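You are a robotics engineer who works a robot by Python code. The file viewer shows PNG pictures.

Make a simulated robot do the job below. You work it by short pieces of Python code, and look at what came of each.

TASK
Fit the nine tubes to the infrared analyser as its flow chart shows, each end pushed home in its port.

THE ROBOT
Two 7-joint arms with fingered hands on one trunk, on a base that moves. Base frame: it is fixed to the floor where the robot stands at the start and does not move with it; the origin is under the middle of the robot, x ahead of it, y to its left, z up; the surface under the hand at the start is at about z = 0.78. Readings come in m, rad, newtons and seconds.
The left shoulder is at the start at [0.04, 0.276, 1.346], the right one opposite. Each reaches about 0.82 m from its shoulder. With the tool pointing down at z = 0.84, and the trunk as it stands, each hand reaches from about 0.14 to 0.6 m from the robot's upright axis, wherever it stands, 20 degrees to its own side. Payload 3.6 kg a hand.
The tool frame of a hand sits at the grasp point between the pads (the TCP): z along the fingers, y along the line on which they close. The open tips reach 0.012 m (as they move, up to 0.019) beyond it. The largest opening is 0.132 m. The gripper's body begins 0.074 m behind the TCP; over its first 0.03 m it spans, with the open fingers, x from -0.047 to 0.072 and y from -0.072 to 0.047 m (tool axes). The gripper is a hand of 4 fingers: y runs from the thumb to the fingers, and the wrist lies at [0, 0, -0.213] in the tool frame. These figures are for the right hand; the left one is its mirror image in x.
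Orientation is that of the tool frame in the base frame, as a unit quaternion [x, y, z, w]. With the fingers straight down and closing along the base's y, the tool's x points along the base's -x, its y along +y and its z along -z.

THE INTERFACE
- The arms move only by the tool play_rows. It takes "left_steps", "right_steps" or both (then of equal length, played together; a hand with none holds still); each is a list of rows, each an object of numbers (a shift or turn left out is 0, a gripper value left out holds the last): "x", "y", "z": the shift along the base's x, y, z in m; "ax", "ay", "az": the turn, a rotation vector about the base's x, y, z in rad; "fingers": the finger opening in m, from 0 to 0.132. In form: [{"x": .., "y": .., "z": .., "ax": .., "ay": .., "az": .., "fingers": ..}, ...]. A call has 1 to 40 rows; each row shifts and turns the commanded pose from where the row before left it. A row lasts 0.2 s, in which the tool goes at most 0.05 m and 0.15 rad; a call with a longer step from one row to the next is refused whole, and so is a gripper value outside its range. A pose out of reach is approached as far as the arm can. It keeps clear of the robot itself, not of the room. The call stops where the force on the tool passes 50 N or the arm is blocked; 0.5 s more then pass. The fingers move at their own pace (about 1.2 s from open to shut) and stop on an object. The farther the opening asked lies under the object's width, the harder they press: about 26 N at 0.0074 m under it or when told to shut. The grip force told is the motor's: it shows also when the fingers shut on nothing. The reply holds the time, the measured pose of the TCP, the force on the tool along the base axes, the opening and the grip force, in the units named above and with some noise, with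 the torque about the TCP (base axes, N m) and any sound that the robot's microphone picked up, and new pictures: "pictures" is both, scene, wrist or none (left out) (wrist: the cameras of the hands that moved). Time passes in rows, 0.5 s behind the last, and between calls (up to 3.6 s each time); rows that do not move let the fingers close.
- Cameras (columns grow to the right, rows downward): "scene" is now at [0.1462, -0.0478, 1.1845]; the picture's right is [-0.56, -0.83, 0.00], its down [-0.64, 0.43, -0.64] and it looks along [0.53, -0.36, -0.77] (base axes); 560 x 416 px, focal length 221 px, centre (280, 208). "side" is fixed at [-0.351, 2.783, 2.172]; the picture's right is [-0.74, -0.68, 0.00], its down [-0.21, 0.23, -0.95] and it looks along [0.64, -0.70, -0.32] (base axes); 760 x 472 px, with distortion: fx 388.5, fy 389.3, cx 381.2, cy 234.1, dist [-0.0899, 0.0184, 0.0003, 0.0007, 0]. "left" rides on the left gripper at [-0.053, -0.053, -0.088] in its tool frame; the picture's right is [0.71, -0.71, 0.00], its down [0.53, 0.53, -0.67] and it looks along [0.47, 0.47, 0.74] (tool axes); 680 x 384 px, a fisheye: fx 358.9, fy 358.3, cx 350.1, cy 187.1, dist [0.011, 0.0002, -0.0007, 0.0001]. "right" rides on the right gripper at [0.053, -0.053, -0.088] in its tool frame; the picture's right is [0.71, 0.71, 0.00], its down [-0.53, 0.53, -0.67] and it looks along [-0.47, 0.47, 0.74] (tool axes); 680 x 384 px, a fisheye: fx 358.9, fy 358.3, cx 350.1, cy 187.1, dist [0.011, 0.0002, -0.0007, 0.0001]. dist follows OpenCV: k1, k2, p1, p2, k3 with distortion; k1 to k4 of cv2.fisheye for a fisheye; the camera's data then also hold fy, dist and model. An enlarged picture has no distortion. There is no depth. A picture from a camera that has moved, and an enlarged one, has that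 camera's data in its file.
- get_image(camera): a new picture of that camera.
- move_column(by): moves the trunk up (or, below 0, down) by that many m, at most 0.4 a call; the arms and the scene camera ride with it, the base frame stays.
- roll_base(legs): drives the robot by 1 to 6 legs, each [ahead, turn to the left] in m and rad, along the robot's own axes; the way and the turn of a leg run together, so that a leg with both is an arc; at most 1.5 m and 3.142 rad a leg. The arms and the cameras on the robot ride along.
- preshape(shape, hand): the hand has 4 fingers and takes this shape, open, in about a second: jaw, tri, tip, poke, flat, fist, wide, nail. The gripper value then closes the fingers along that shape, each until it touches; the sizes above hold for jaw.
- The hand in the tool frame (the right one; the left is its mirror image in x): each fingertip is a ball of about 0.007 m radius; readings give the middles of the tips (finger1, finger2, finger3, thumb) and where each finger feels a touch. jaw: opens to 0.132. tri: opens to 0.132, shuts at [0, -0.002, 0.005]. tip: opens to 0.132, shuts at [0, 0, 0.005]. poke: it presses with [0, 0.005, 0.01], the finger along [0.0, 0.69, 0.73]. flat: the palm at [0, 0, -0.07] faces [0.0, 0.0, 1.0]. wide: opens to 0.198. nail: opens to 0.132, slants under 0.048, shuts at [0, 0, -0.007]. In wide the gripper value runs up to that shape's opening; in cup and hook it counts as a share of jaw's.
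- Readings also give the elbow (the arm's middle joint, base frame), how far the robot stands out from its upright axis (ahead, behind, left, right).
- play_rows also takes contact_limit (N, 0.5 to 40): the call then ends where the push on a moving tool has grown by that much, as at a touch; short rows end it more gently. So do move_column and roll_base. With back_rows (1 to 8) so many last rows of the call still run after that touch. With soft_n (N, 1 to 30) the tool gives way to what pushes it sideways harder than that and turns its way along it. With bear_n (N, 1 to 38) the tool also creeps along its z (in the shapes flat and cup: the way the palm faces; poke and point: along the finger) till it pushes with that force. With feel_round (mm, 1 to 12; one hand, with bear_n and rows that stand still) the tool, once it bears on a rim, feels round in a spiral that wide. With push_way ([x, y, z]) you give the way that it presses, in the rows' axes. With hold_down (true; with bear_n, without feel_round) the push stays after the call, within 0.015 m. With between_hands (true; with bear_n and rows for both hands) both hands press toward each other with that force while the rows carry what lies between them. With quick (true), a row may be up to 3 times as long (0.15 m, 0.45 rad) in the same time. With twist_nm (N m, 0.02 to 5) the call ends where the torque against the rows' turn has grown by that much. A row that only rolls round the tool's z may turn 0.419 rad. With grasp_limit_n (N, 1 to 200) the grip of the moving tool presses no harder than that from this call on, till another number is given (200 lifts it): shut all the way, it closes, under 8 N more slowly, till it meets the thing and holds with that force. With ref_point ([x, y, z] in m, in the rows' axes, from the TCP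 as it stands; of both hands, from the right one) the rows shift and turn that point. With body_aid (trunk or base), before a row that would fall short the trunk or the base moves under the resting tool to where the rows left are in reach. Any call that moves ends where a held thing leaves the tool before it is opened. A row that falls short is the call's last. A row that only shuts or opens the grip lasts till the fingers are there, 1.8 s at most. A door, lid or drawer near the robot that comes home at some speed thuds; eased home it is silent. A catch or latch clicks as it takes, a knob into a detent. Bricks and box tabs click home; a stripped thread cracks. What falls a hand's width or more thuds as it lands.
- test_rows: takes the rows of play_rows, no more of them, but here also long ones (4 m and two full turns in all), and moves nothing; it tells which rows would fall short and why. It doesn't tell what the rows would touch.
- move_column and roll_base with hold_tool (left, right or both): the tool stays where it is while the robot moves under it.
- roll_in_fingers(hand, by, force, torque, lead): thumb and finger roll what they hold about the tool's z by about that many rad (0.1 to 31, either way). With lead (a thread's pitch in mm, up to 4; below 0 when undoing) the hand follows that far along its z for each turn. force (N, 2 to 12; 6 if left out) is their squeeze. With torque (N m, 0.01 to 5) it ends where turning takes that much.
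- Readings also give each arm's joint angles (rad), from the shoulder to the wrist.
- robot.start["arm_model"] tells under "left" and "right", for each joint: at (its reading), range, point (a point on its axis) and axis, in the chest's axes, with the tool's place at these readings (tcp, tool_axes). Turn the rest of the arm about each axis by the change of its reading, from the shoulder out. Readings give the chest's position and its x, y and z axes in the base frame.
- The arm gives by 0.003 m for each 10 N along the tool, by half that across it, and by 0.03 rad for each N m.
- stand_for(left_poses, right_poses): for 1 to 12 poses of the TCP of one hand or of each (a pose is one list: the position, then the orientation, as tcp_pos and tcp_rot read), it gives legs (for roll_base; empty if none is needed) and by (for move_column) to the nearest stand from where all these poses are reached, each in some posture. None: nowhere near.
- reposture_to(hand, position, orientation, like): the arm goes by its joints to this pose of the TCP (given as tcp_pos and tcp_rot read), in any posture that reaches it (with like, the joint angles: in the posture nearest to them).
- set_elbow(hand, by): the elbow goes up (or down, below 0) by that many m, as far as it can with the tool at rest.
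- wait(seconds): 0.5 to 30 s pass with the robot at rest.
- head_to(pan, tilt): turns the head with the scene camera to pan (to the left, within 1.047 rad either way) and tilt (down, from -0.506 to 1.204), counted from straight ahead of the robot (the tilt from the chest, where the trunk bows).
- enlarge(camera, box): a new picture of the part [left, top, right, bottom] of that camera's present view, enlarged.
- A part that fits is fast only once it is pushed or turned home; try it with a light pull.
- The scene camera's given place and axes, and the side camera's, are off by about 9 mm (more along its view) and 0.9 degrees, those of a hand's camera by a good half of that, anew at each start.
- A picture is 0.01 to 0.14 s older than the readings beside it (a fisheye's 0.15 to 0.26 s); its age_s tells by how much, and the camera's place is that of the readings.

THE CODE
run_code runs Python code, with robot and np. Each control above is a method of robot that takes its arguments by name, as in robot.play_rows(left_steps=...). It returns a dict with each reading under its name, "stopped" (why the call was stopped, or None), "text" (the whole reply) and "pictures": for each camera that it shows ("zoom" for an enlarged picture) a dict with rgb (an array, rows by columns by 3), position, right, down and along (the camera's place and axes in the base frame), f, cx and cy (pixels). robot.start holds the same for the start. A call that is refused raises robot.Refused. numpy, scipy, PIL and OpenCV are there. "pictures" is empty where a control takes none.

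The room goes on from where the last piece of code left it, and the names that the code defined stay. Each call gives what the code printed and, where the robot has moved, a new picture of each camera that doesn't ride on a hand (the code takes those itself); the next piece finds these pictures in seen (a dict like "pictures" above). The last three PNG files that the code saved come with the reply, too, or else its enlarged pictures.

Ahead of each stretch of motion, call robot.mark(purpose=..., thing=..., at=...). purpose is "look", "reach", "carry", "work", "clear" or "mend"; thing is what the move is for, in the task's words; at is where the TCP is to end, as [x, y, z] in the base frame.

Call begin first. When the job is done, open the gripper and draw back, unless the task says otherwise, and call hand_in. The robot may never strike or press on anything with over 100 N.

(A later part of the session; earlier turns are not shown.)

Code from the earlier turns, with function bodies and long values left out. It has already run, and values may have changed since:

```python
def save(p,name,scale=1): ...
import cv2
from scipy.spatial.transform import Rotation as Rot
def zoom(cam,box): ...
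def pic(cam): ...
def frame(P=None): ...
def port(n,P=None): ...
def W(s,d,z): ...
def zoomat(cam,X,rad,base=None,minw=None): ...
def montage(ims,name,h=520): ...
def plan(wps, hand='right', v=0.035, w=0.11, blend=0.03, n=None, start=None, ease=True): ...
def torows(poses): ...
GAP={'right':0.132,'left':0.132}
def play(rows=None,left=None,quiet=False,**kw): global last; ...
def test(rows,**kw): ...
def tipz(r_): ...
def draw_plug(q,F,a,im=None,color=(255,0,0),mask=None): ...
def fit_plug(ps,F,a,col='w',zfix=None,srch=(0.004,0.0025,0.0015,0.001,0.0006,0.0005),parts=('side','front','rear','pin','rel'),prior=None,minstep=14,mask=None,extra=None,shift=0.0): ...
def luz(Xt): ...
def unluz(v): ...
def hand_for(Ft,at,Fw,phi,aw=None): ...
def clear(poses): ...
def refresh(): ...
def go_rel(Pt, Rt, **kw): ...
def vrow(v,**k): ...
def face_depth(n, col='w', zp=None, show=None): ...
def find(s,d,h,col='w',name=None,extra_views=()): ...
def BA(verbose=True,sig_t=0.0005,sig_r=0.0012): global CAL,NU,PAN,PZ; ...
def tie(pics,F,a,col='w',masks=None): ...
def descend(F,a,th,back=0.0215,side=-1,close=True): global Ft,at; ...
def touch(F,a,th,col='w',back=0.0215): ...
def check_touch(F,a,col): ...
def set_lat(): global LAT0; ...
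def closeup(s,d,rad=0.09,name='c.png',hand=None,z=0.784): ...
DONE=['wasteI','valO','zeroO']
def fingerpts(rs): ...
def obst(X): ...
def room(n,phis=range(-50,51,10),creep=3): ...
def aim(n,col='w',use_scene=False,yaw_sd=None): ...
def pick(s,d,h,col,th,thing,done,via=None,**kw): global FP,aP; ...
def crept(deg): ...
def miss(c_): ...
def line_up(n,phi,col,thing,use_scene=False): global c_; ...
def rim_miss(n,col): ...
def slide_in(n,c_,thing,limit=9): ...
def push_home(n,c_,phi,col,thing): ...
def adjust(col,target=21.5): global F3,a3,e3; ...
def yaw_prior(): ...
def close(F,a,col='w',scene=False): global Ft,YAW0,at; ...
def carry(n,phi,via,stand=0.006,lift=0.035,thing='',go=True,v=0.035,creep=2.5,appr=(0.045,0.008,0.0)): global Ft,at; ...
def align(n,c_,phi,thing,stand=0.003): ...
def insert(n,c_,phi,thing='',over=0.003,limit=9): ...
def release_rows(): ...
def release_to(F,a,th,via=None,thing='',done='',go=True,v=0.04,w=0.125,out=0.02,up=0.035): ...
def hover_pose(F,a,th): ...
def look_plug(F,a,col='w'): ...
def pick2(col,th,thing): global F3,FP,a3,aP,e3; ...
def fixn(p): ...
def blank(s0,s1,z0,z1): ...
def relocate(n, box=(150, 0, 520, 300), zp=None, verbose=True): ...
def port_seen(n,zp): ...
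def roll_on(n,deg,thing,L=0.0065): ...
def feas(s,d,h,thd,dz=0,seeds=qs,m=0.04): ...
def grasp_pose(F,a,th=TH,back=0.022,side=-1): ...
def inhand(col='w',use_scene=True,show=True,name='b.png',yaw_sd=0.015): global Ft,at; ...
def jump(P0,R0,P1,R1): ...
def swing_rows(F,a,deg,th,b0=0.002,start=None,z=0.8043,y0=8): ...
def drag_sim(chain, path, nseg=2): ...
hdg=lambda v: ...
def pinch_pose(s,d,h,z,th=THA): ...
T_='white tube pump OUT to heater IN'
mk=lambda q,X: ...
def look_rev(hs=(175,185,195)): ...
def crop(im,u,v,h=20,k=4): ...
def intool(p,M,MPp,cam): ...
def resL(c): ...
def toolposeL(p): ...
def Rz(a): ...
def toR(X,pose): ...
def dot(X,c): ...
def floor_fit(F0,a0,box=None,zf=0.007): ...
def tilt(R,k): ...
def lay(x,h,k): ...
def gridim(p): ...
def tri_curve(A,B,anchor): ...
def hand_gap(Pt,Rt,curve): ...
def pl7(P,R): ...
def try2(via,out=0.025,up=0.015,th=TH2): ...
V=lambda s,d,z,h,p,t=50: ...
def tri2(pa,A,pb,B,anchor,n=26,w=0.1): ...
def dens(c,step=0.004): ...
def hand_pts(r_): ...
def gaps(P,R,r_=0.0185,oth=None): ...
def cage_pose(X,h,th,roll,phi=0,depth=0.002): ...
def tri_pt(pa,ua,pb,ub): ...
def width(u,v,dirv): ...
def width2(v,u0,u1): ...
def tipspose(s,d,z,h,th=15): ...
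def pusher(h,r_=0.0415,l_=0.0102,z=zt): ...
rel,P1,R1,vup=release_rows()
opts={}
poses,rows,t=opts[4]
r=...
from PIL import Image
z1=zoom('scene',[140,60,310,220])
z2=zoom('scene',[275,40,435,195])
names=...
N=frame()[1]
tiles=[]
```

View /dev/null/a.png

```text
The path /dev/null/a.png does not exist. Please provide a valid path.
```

```python
montage([z1['rgb'],z2['rgb']],'c.png',900)
za=zoom('right',[200,70,410,230]); zb=zoom('right',[90,0,340,130])
Image.fromarray(np.array(za['rgb'])).rotate(90,expand=True).resize((900,int(900*za['rgb'].shape[1]/za['rgb'].shape[0]))).save('d.png')
zc=zoom('right',[0,150,240,384]); pl=pic('left'); zs=zoom('side',[535,200,595,255])
montage([np.rot90(zc['rgb'],2).copy(),zs['rgb']],'e.png',800)
```

```text
at 543 s; pictures: d.png
```

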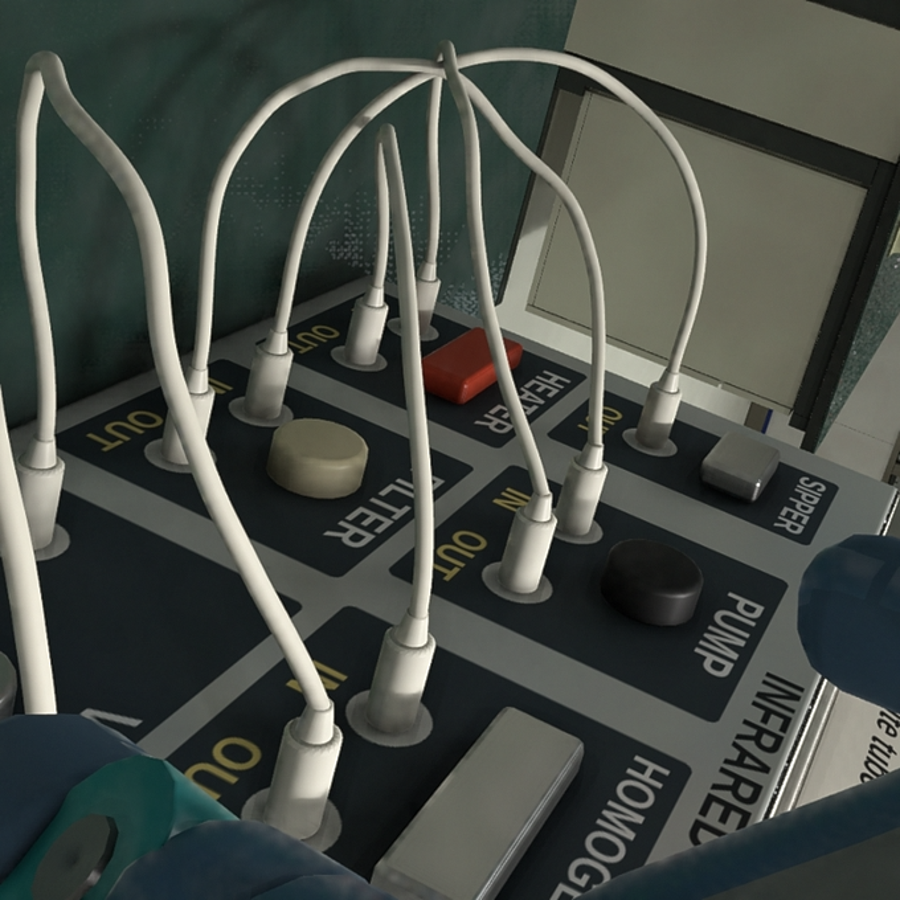

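```python
def sv(ims,name,h=850):
    Image.fromarray(np.hstack([cv2.resize(np.ascontiguousarray(i),(int(i.shape[1]*h/i.shape[0]),h),interpolation=cv2.INTER_CUBIC) for i in ims])).save(name)
sv([z1['rgb'],z2['rgb']],'v1.png')
sv([np.rot90(zb['rgb'],2)],'v2.png',700)
sv([np.rot90(zc['rgb'],2),zs['rgb']],'v3.png',750)
```

```text
at 543 s; pictures: v2.png, v3.png
```

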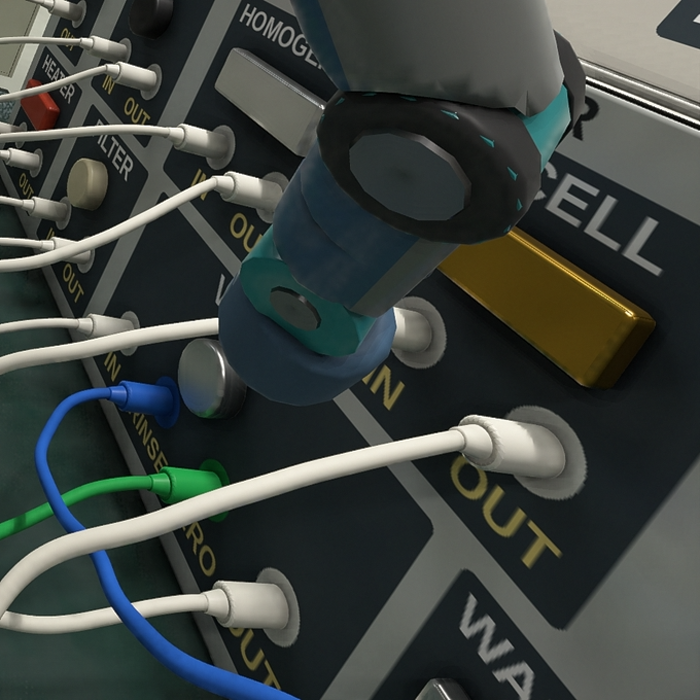

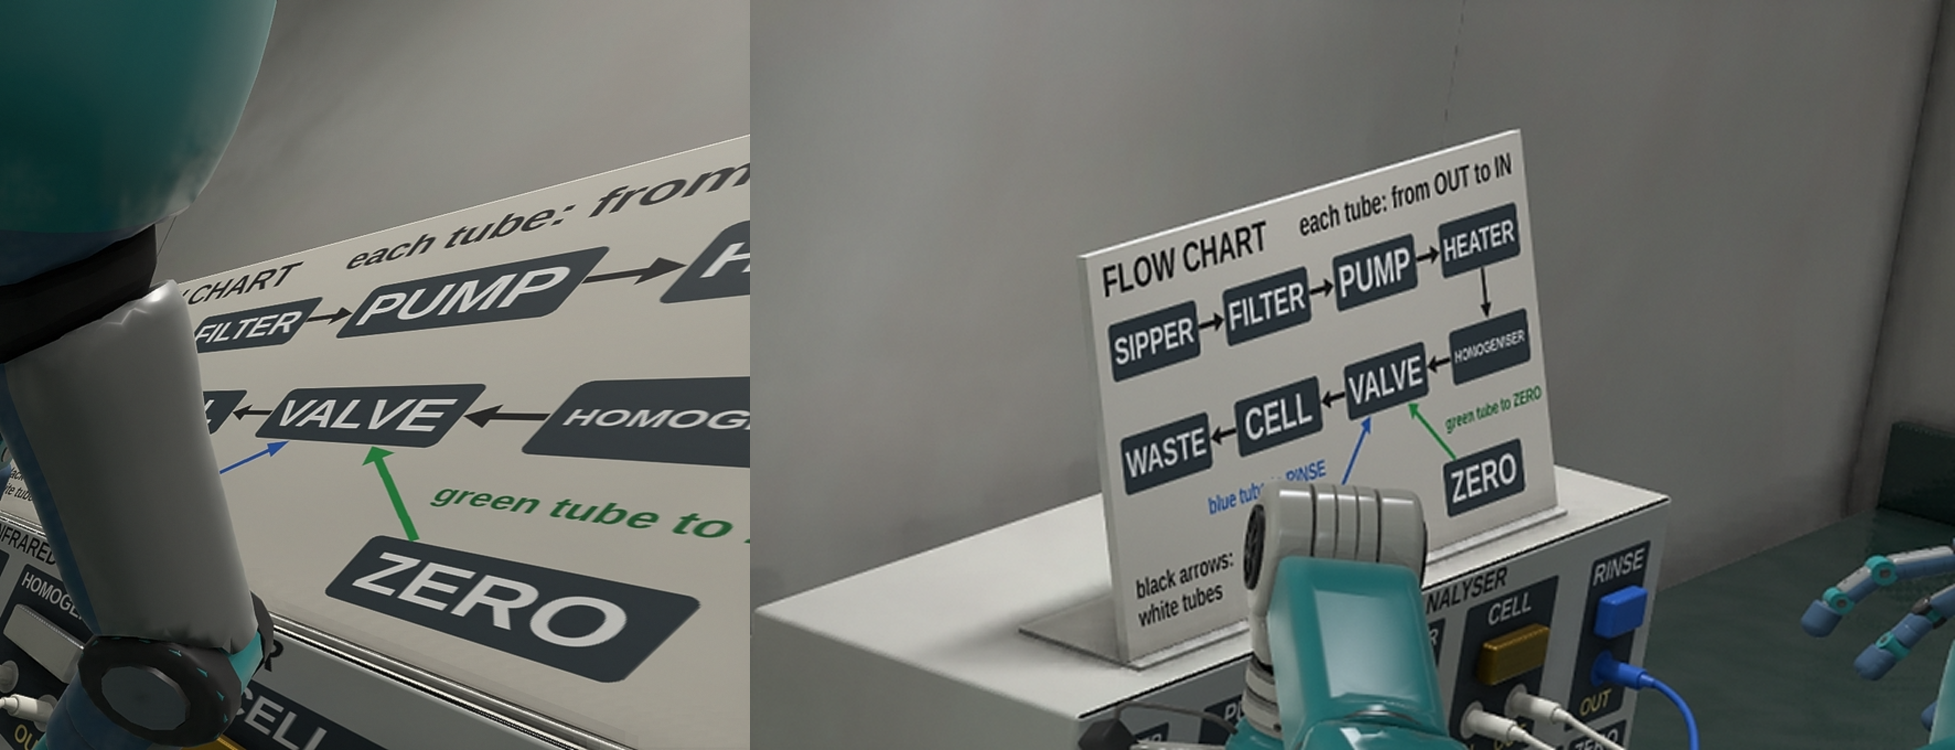

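```python
q1=zoom('scene',[280,55,425,200]); Image.fromarray(np.array(q1['rgb'])).resize((1000,1000),Image.BICUBIC).save('w1.png')
q2=zoom('scene',[160,70,310,220]); Image.fromarray(np.array(q2['rgb'])).resize((1000,1000),Image.BICUBIC).save('w2.png')
```

```text
at 543 s; pictures: w1.png, w2.png
```

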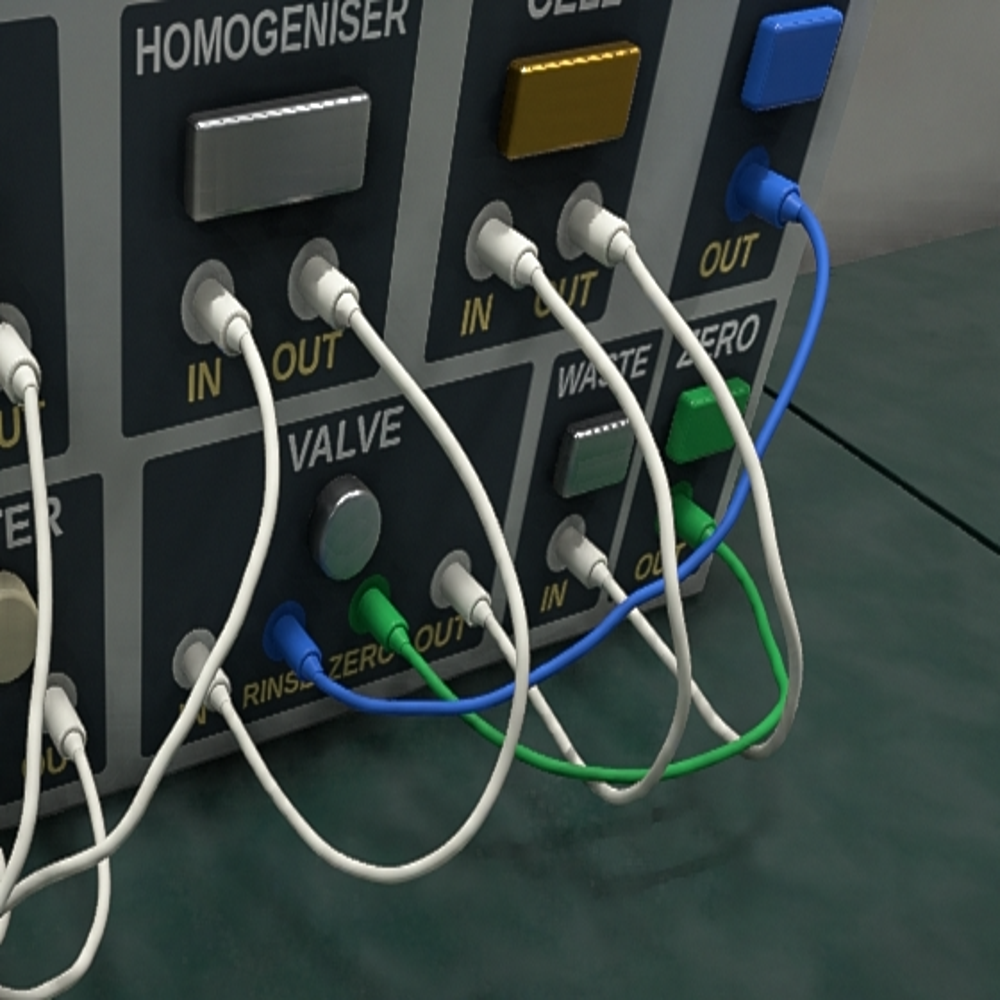

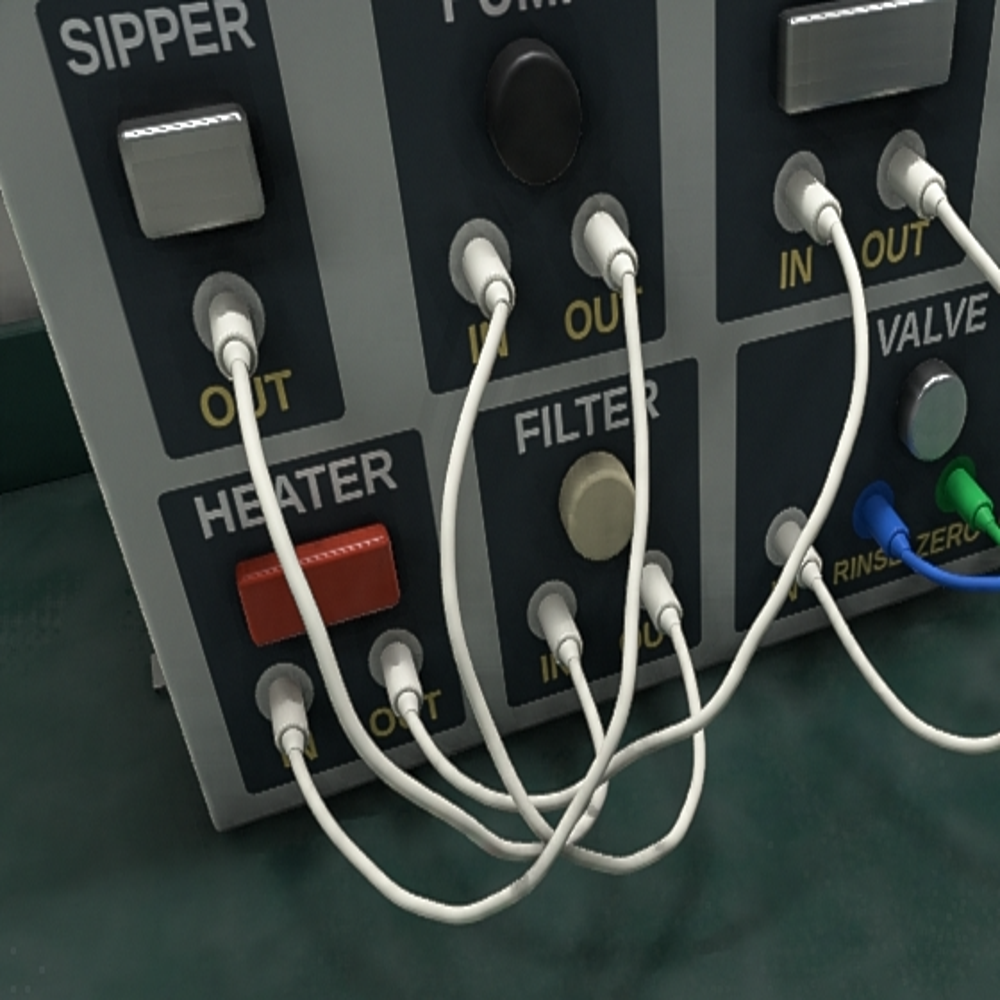

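Request:
hand_in()

```text
Handed in.
```

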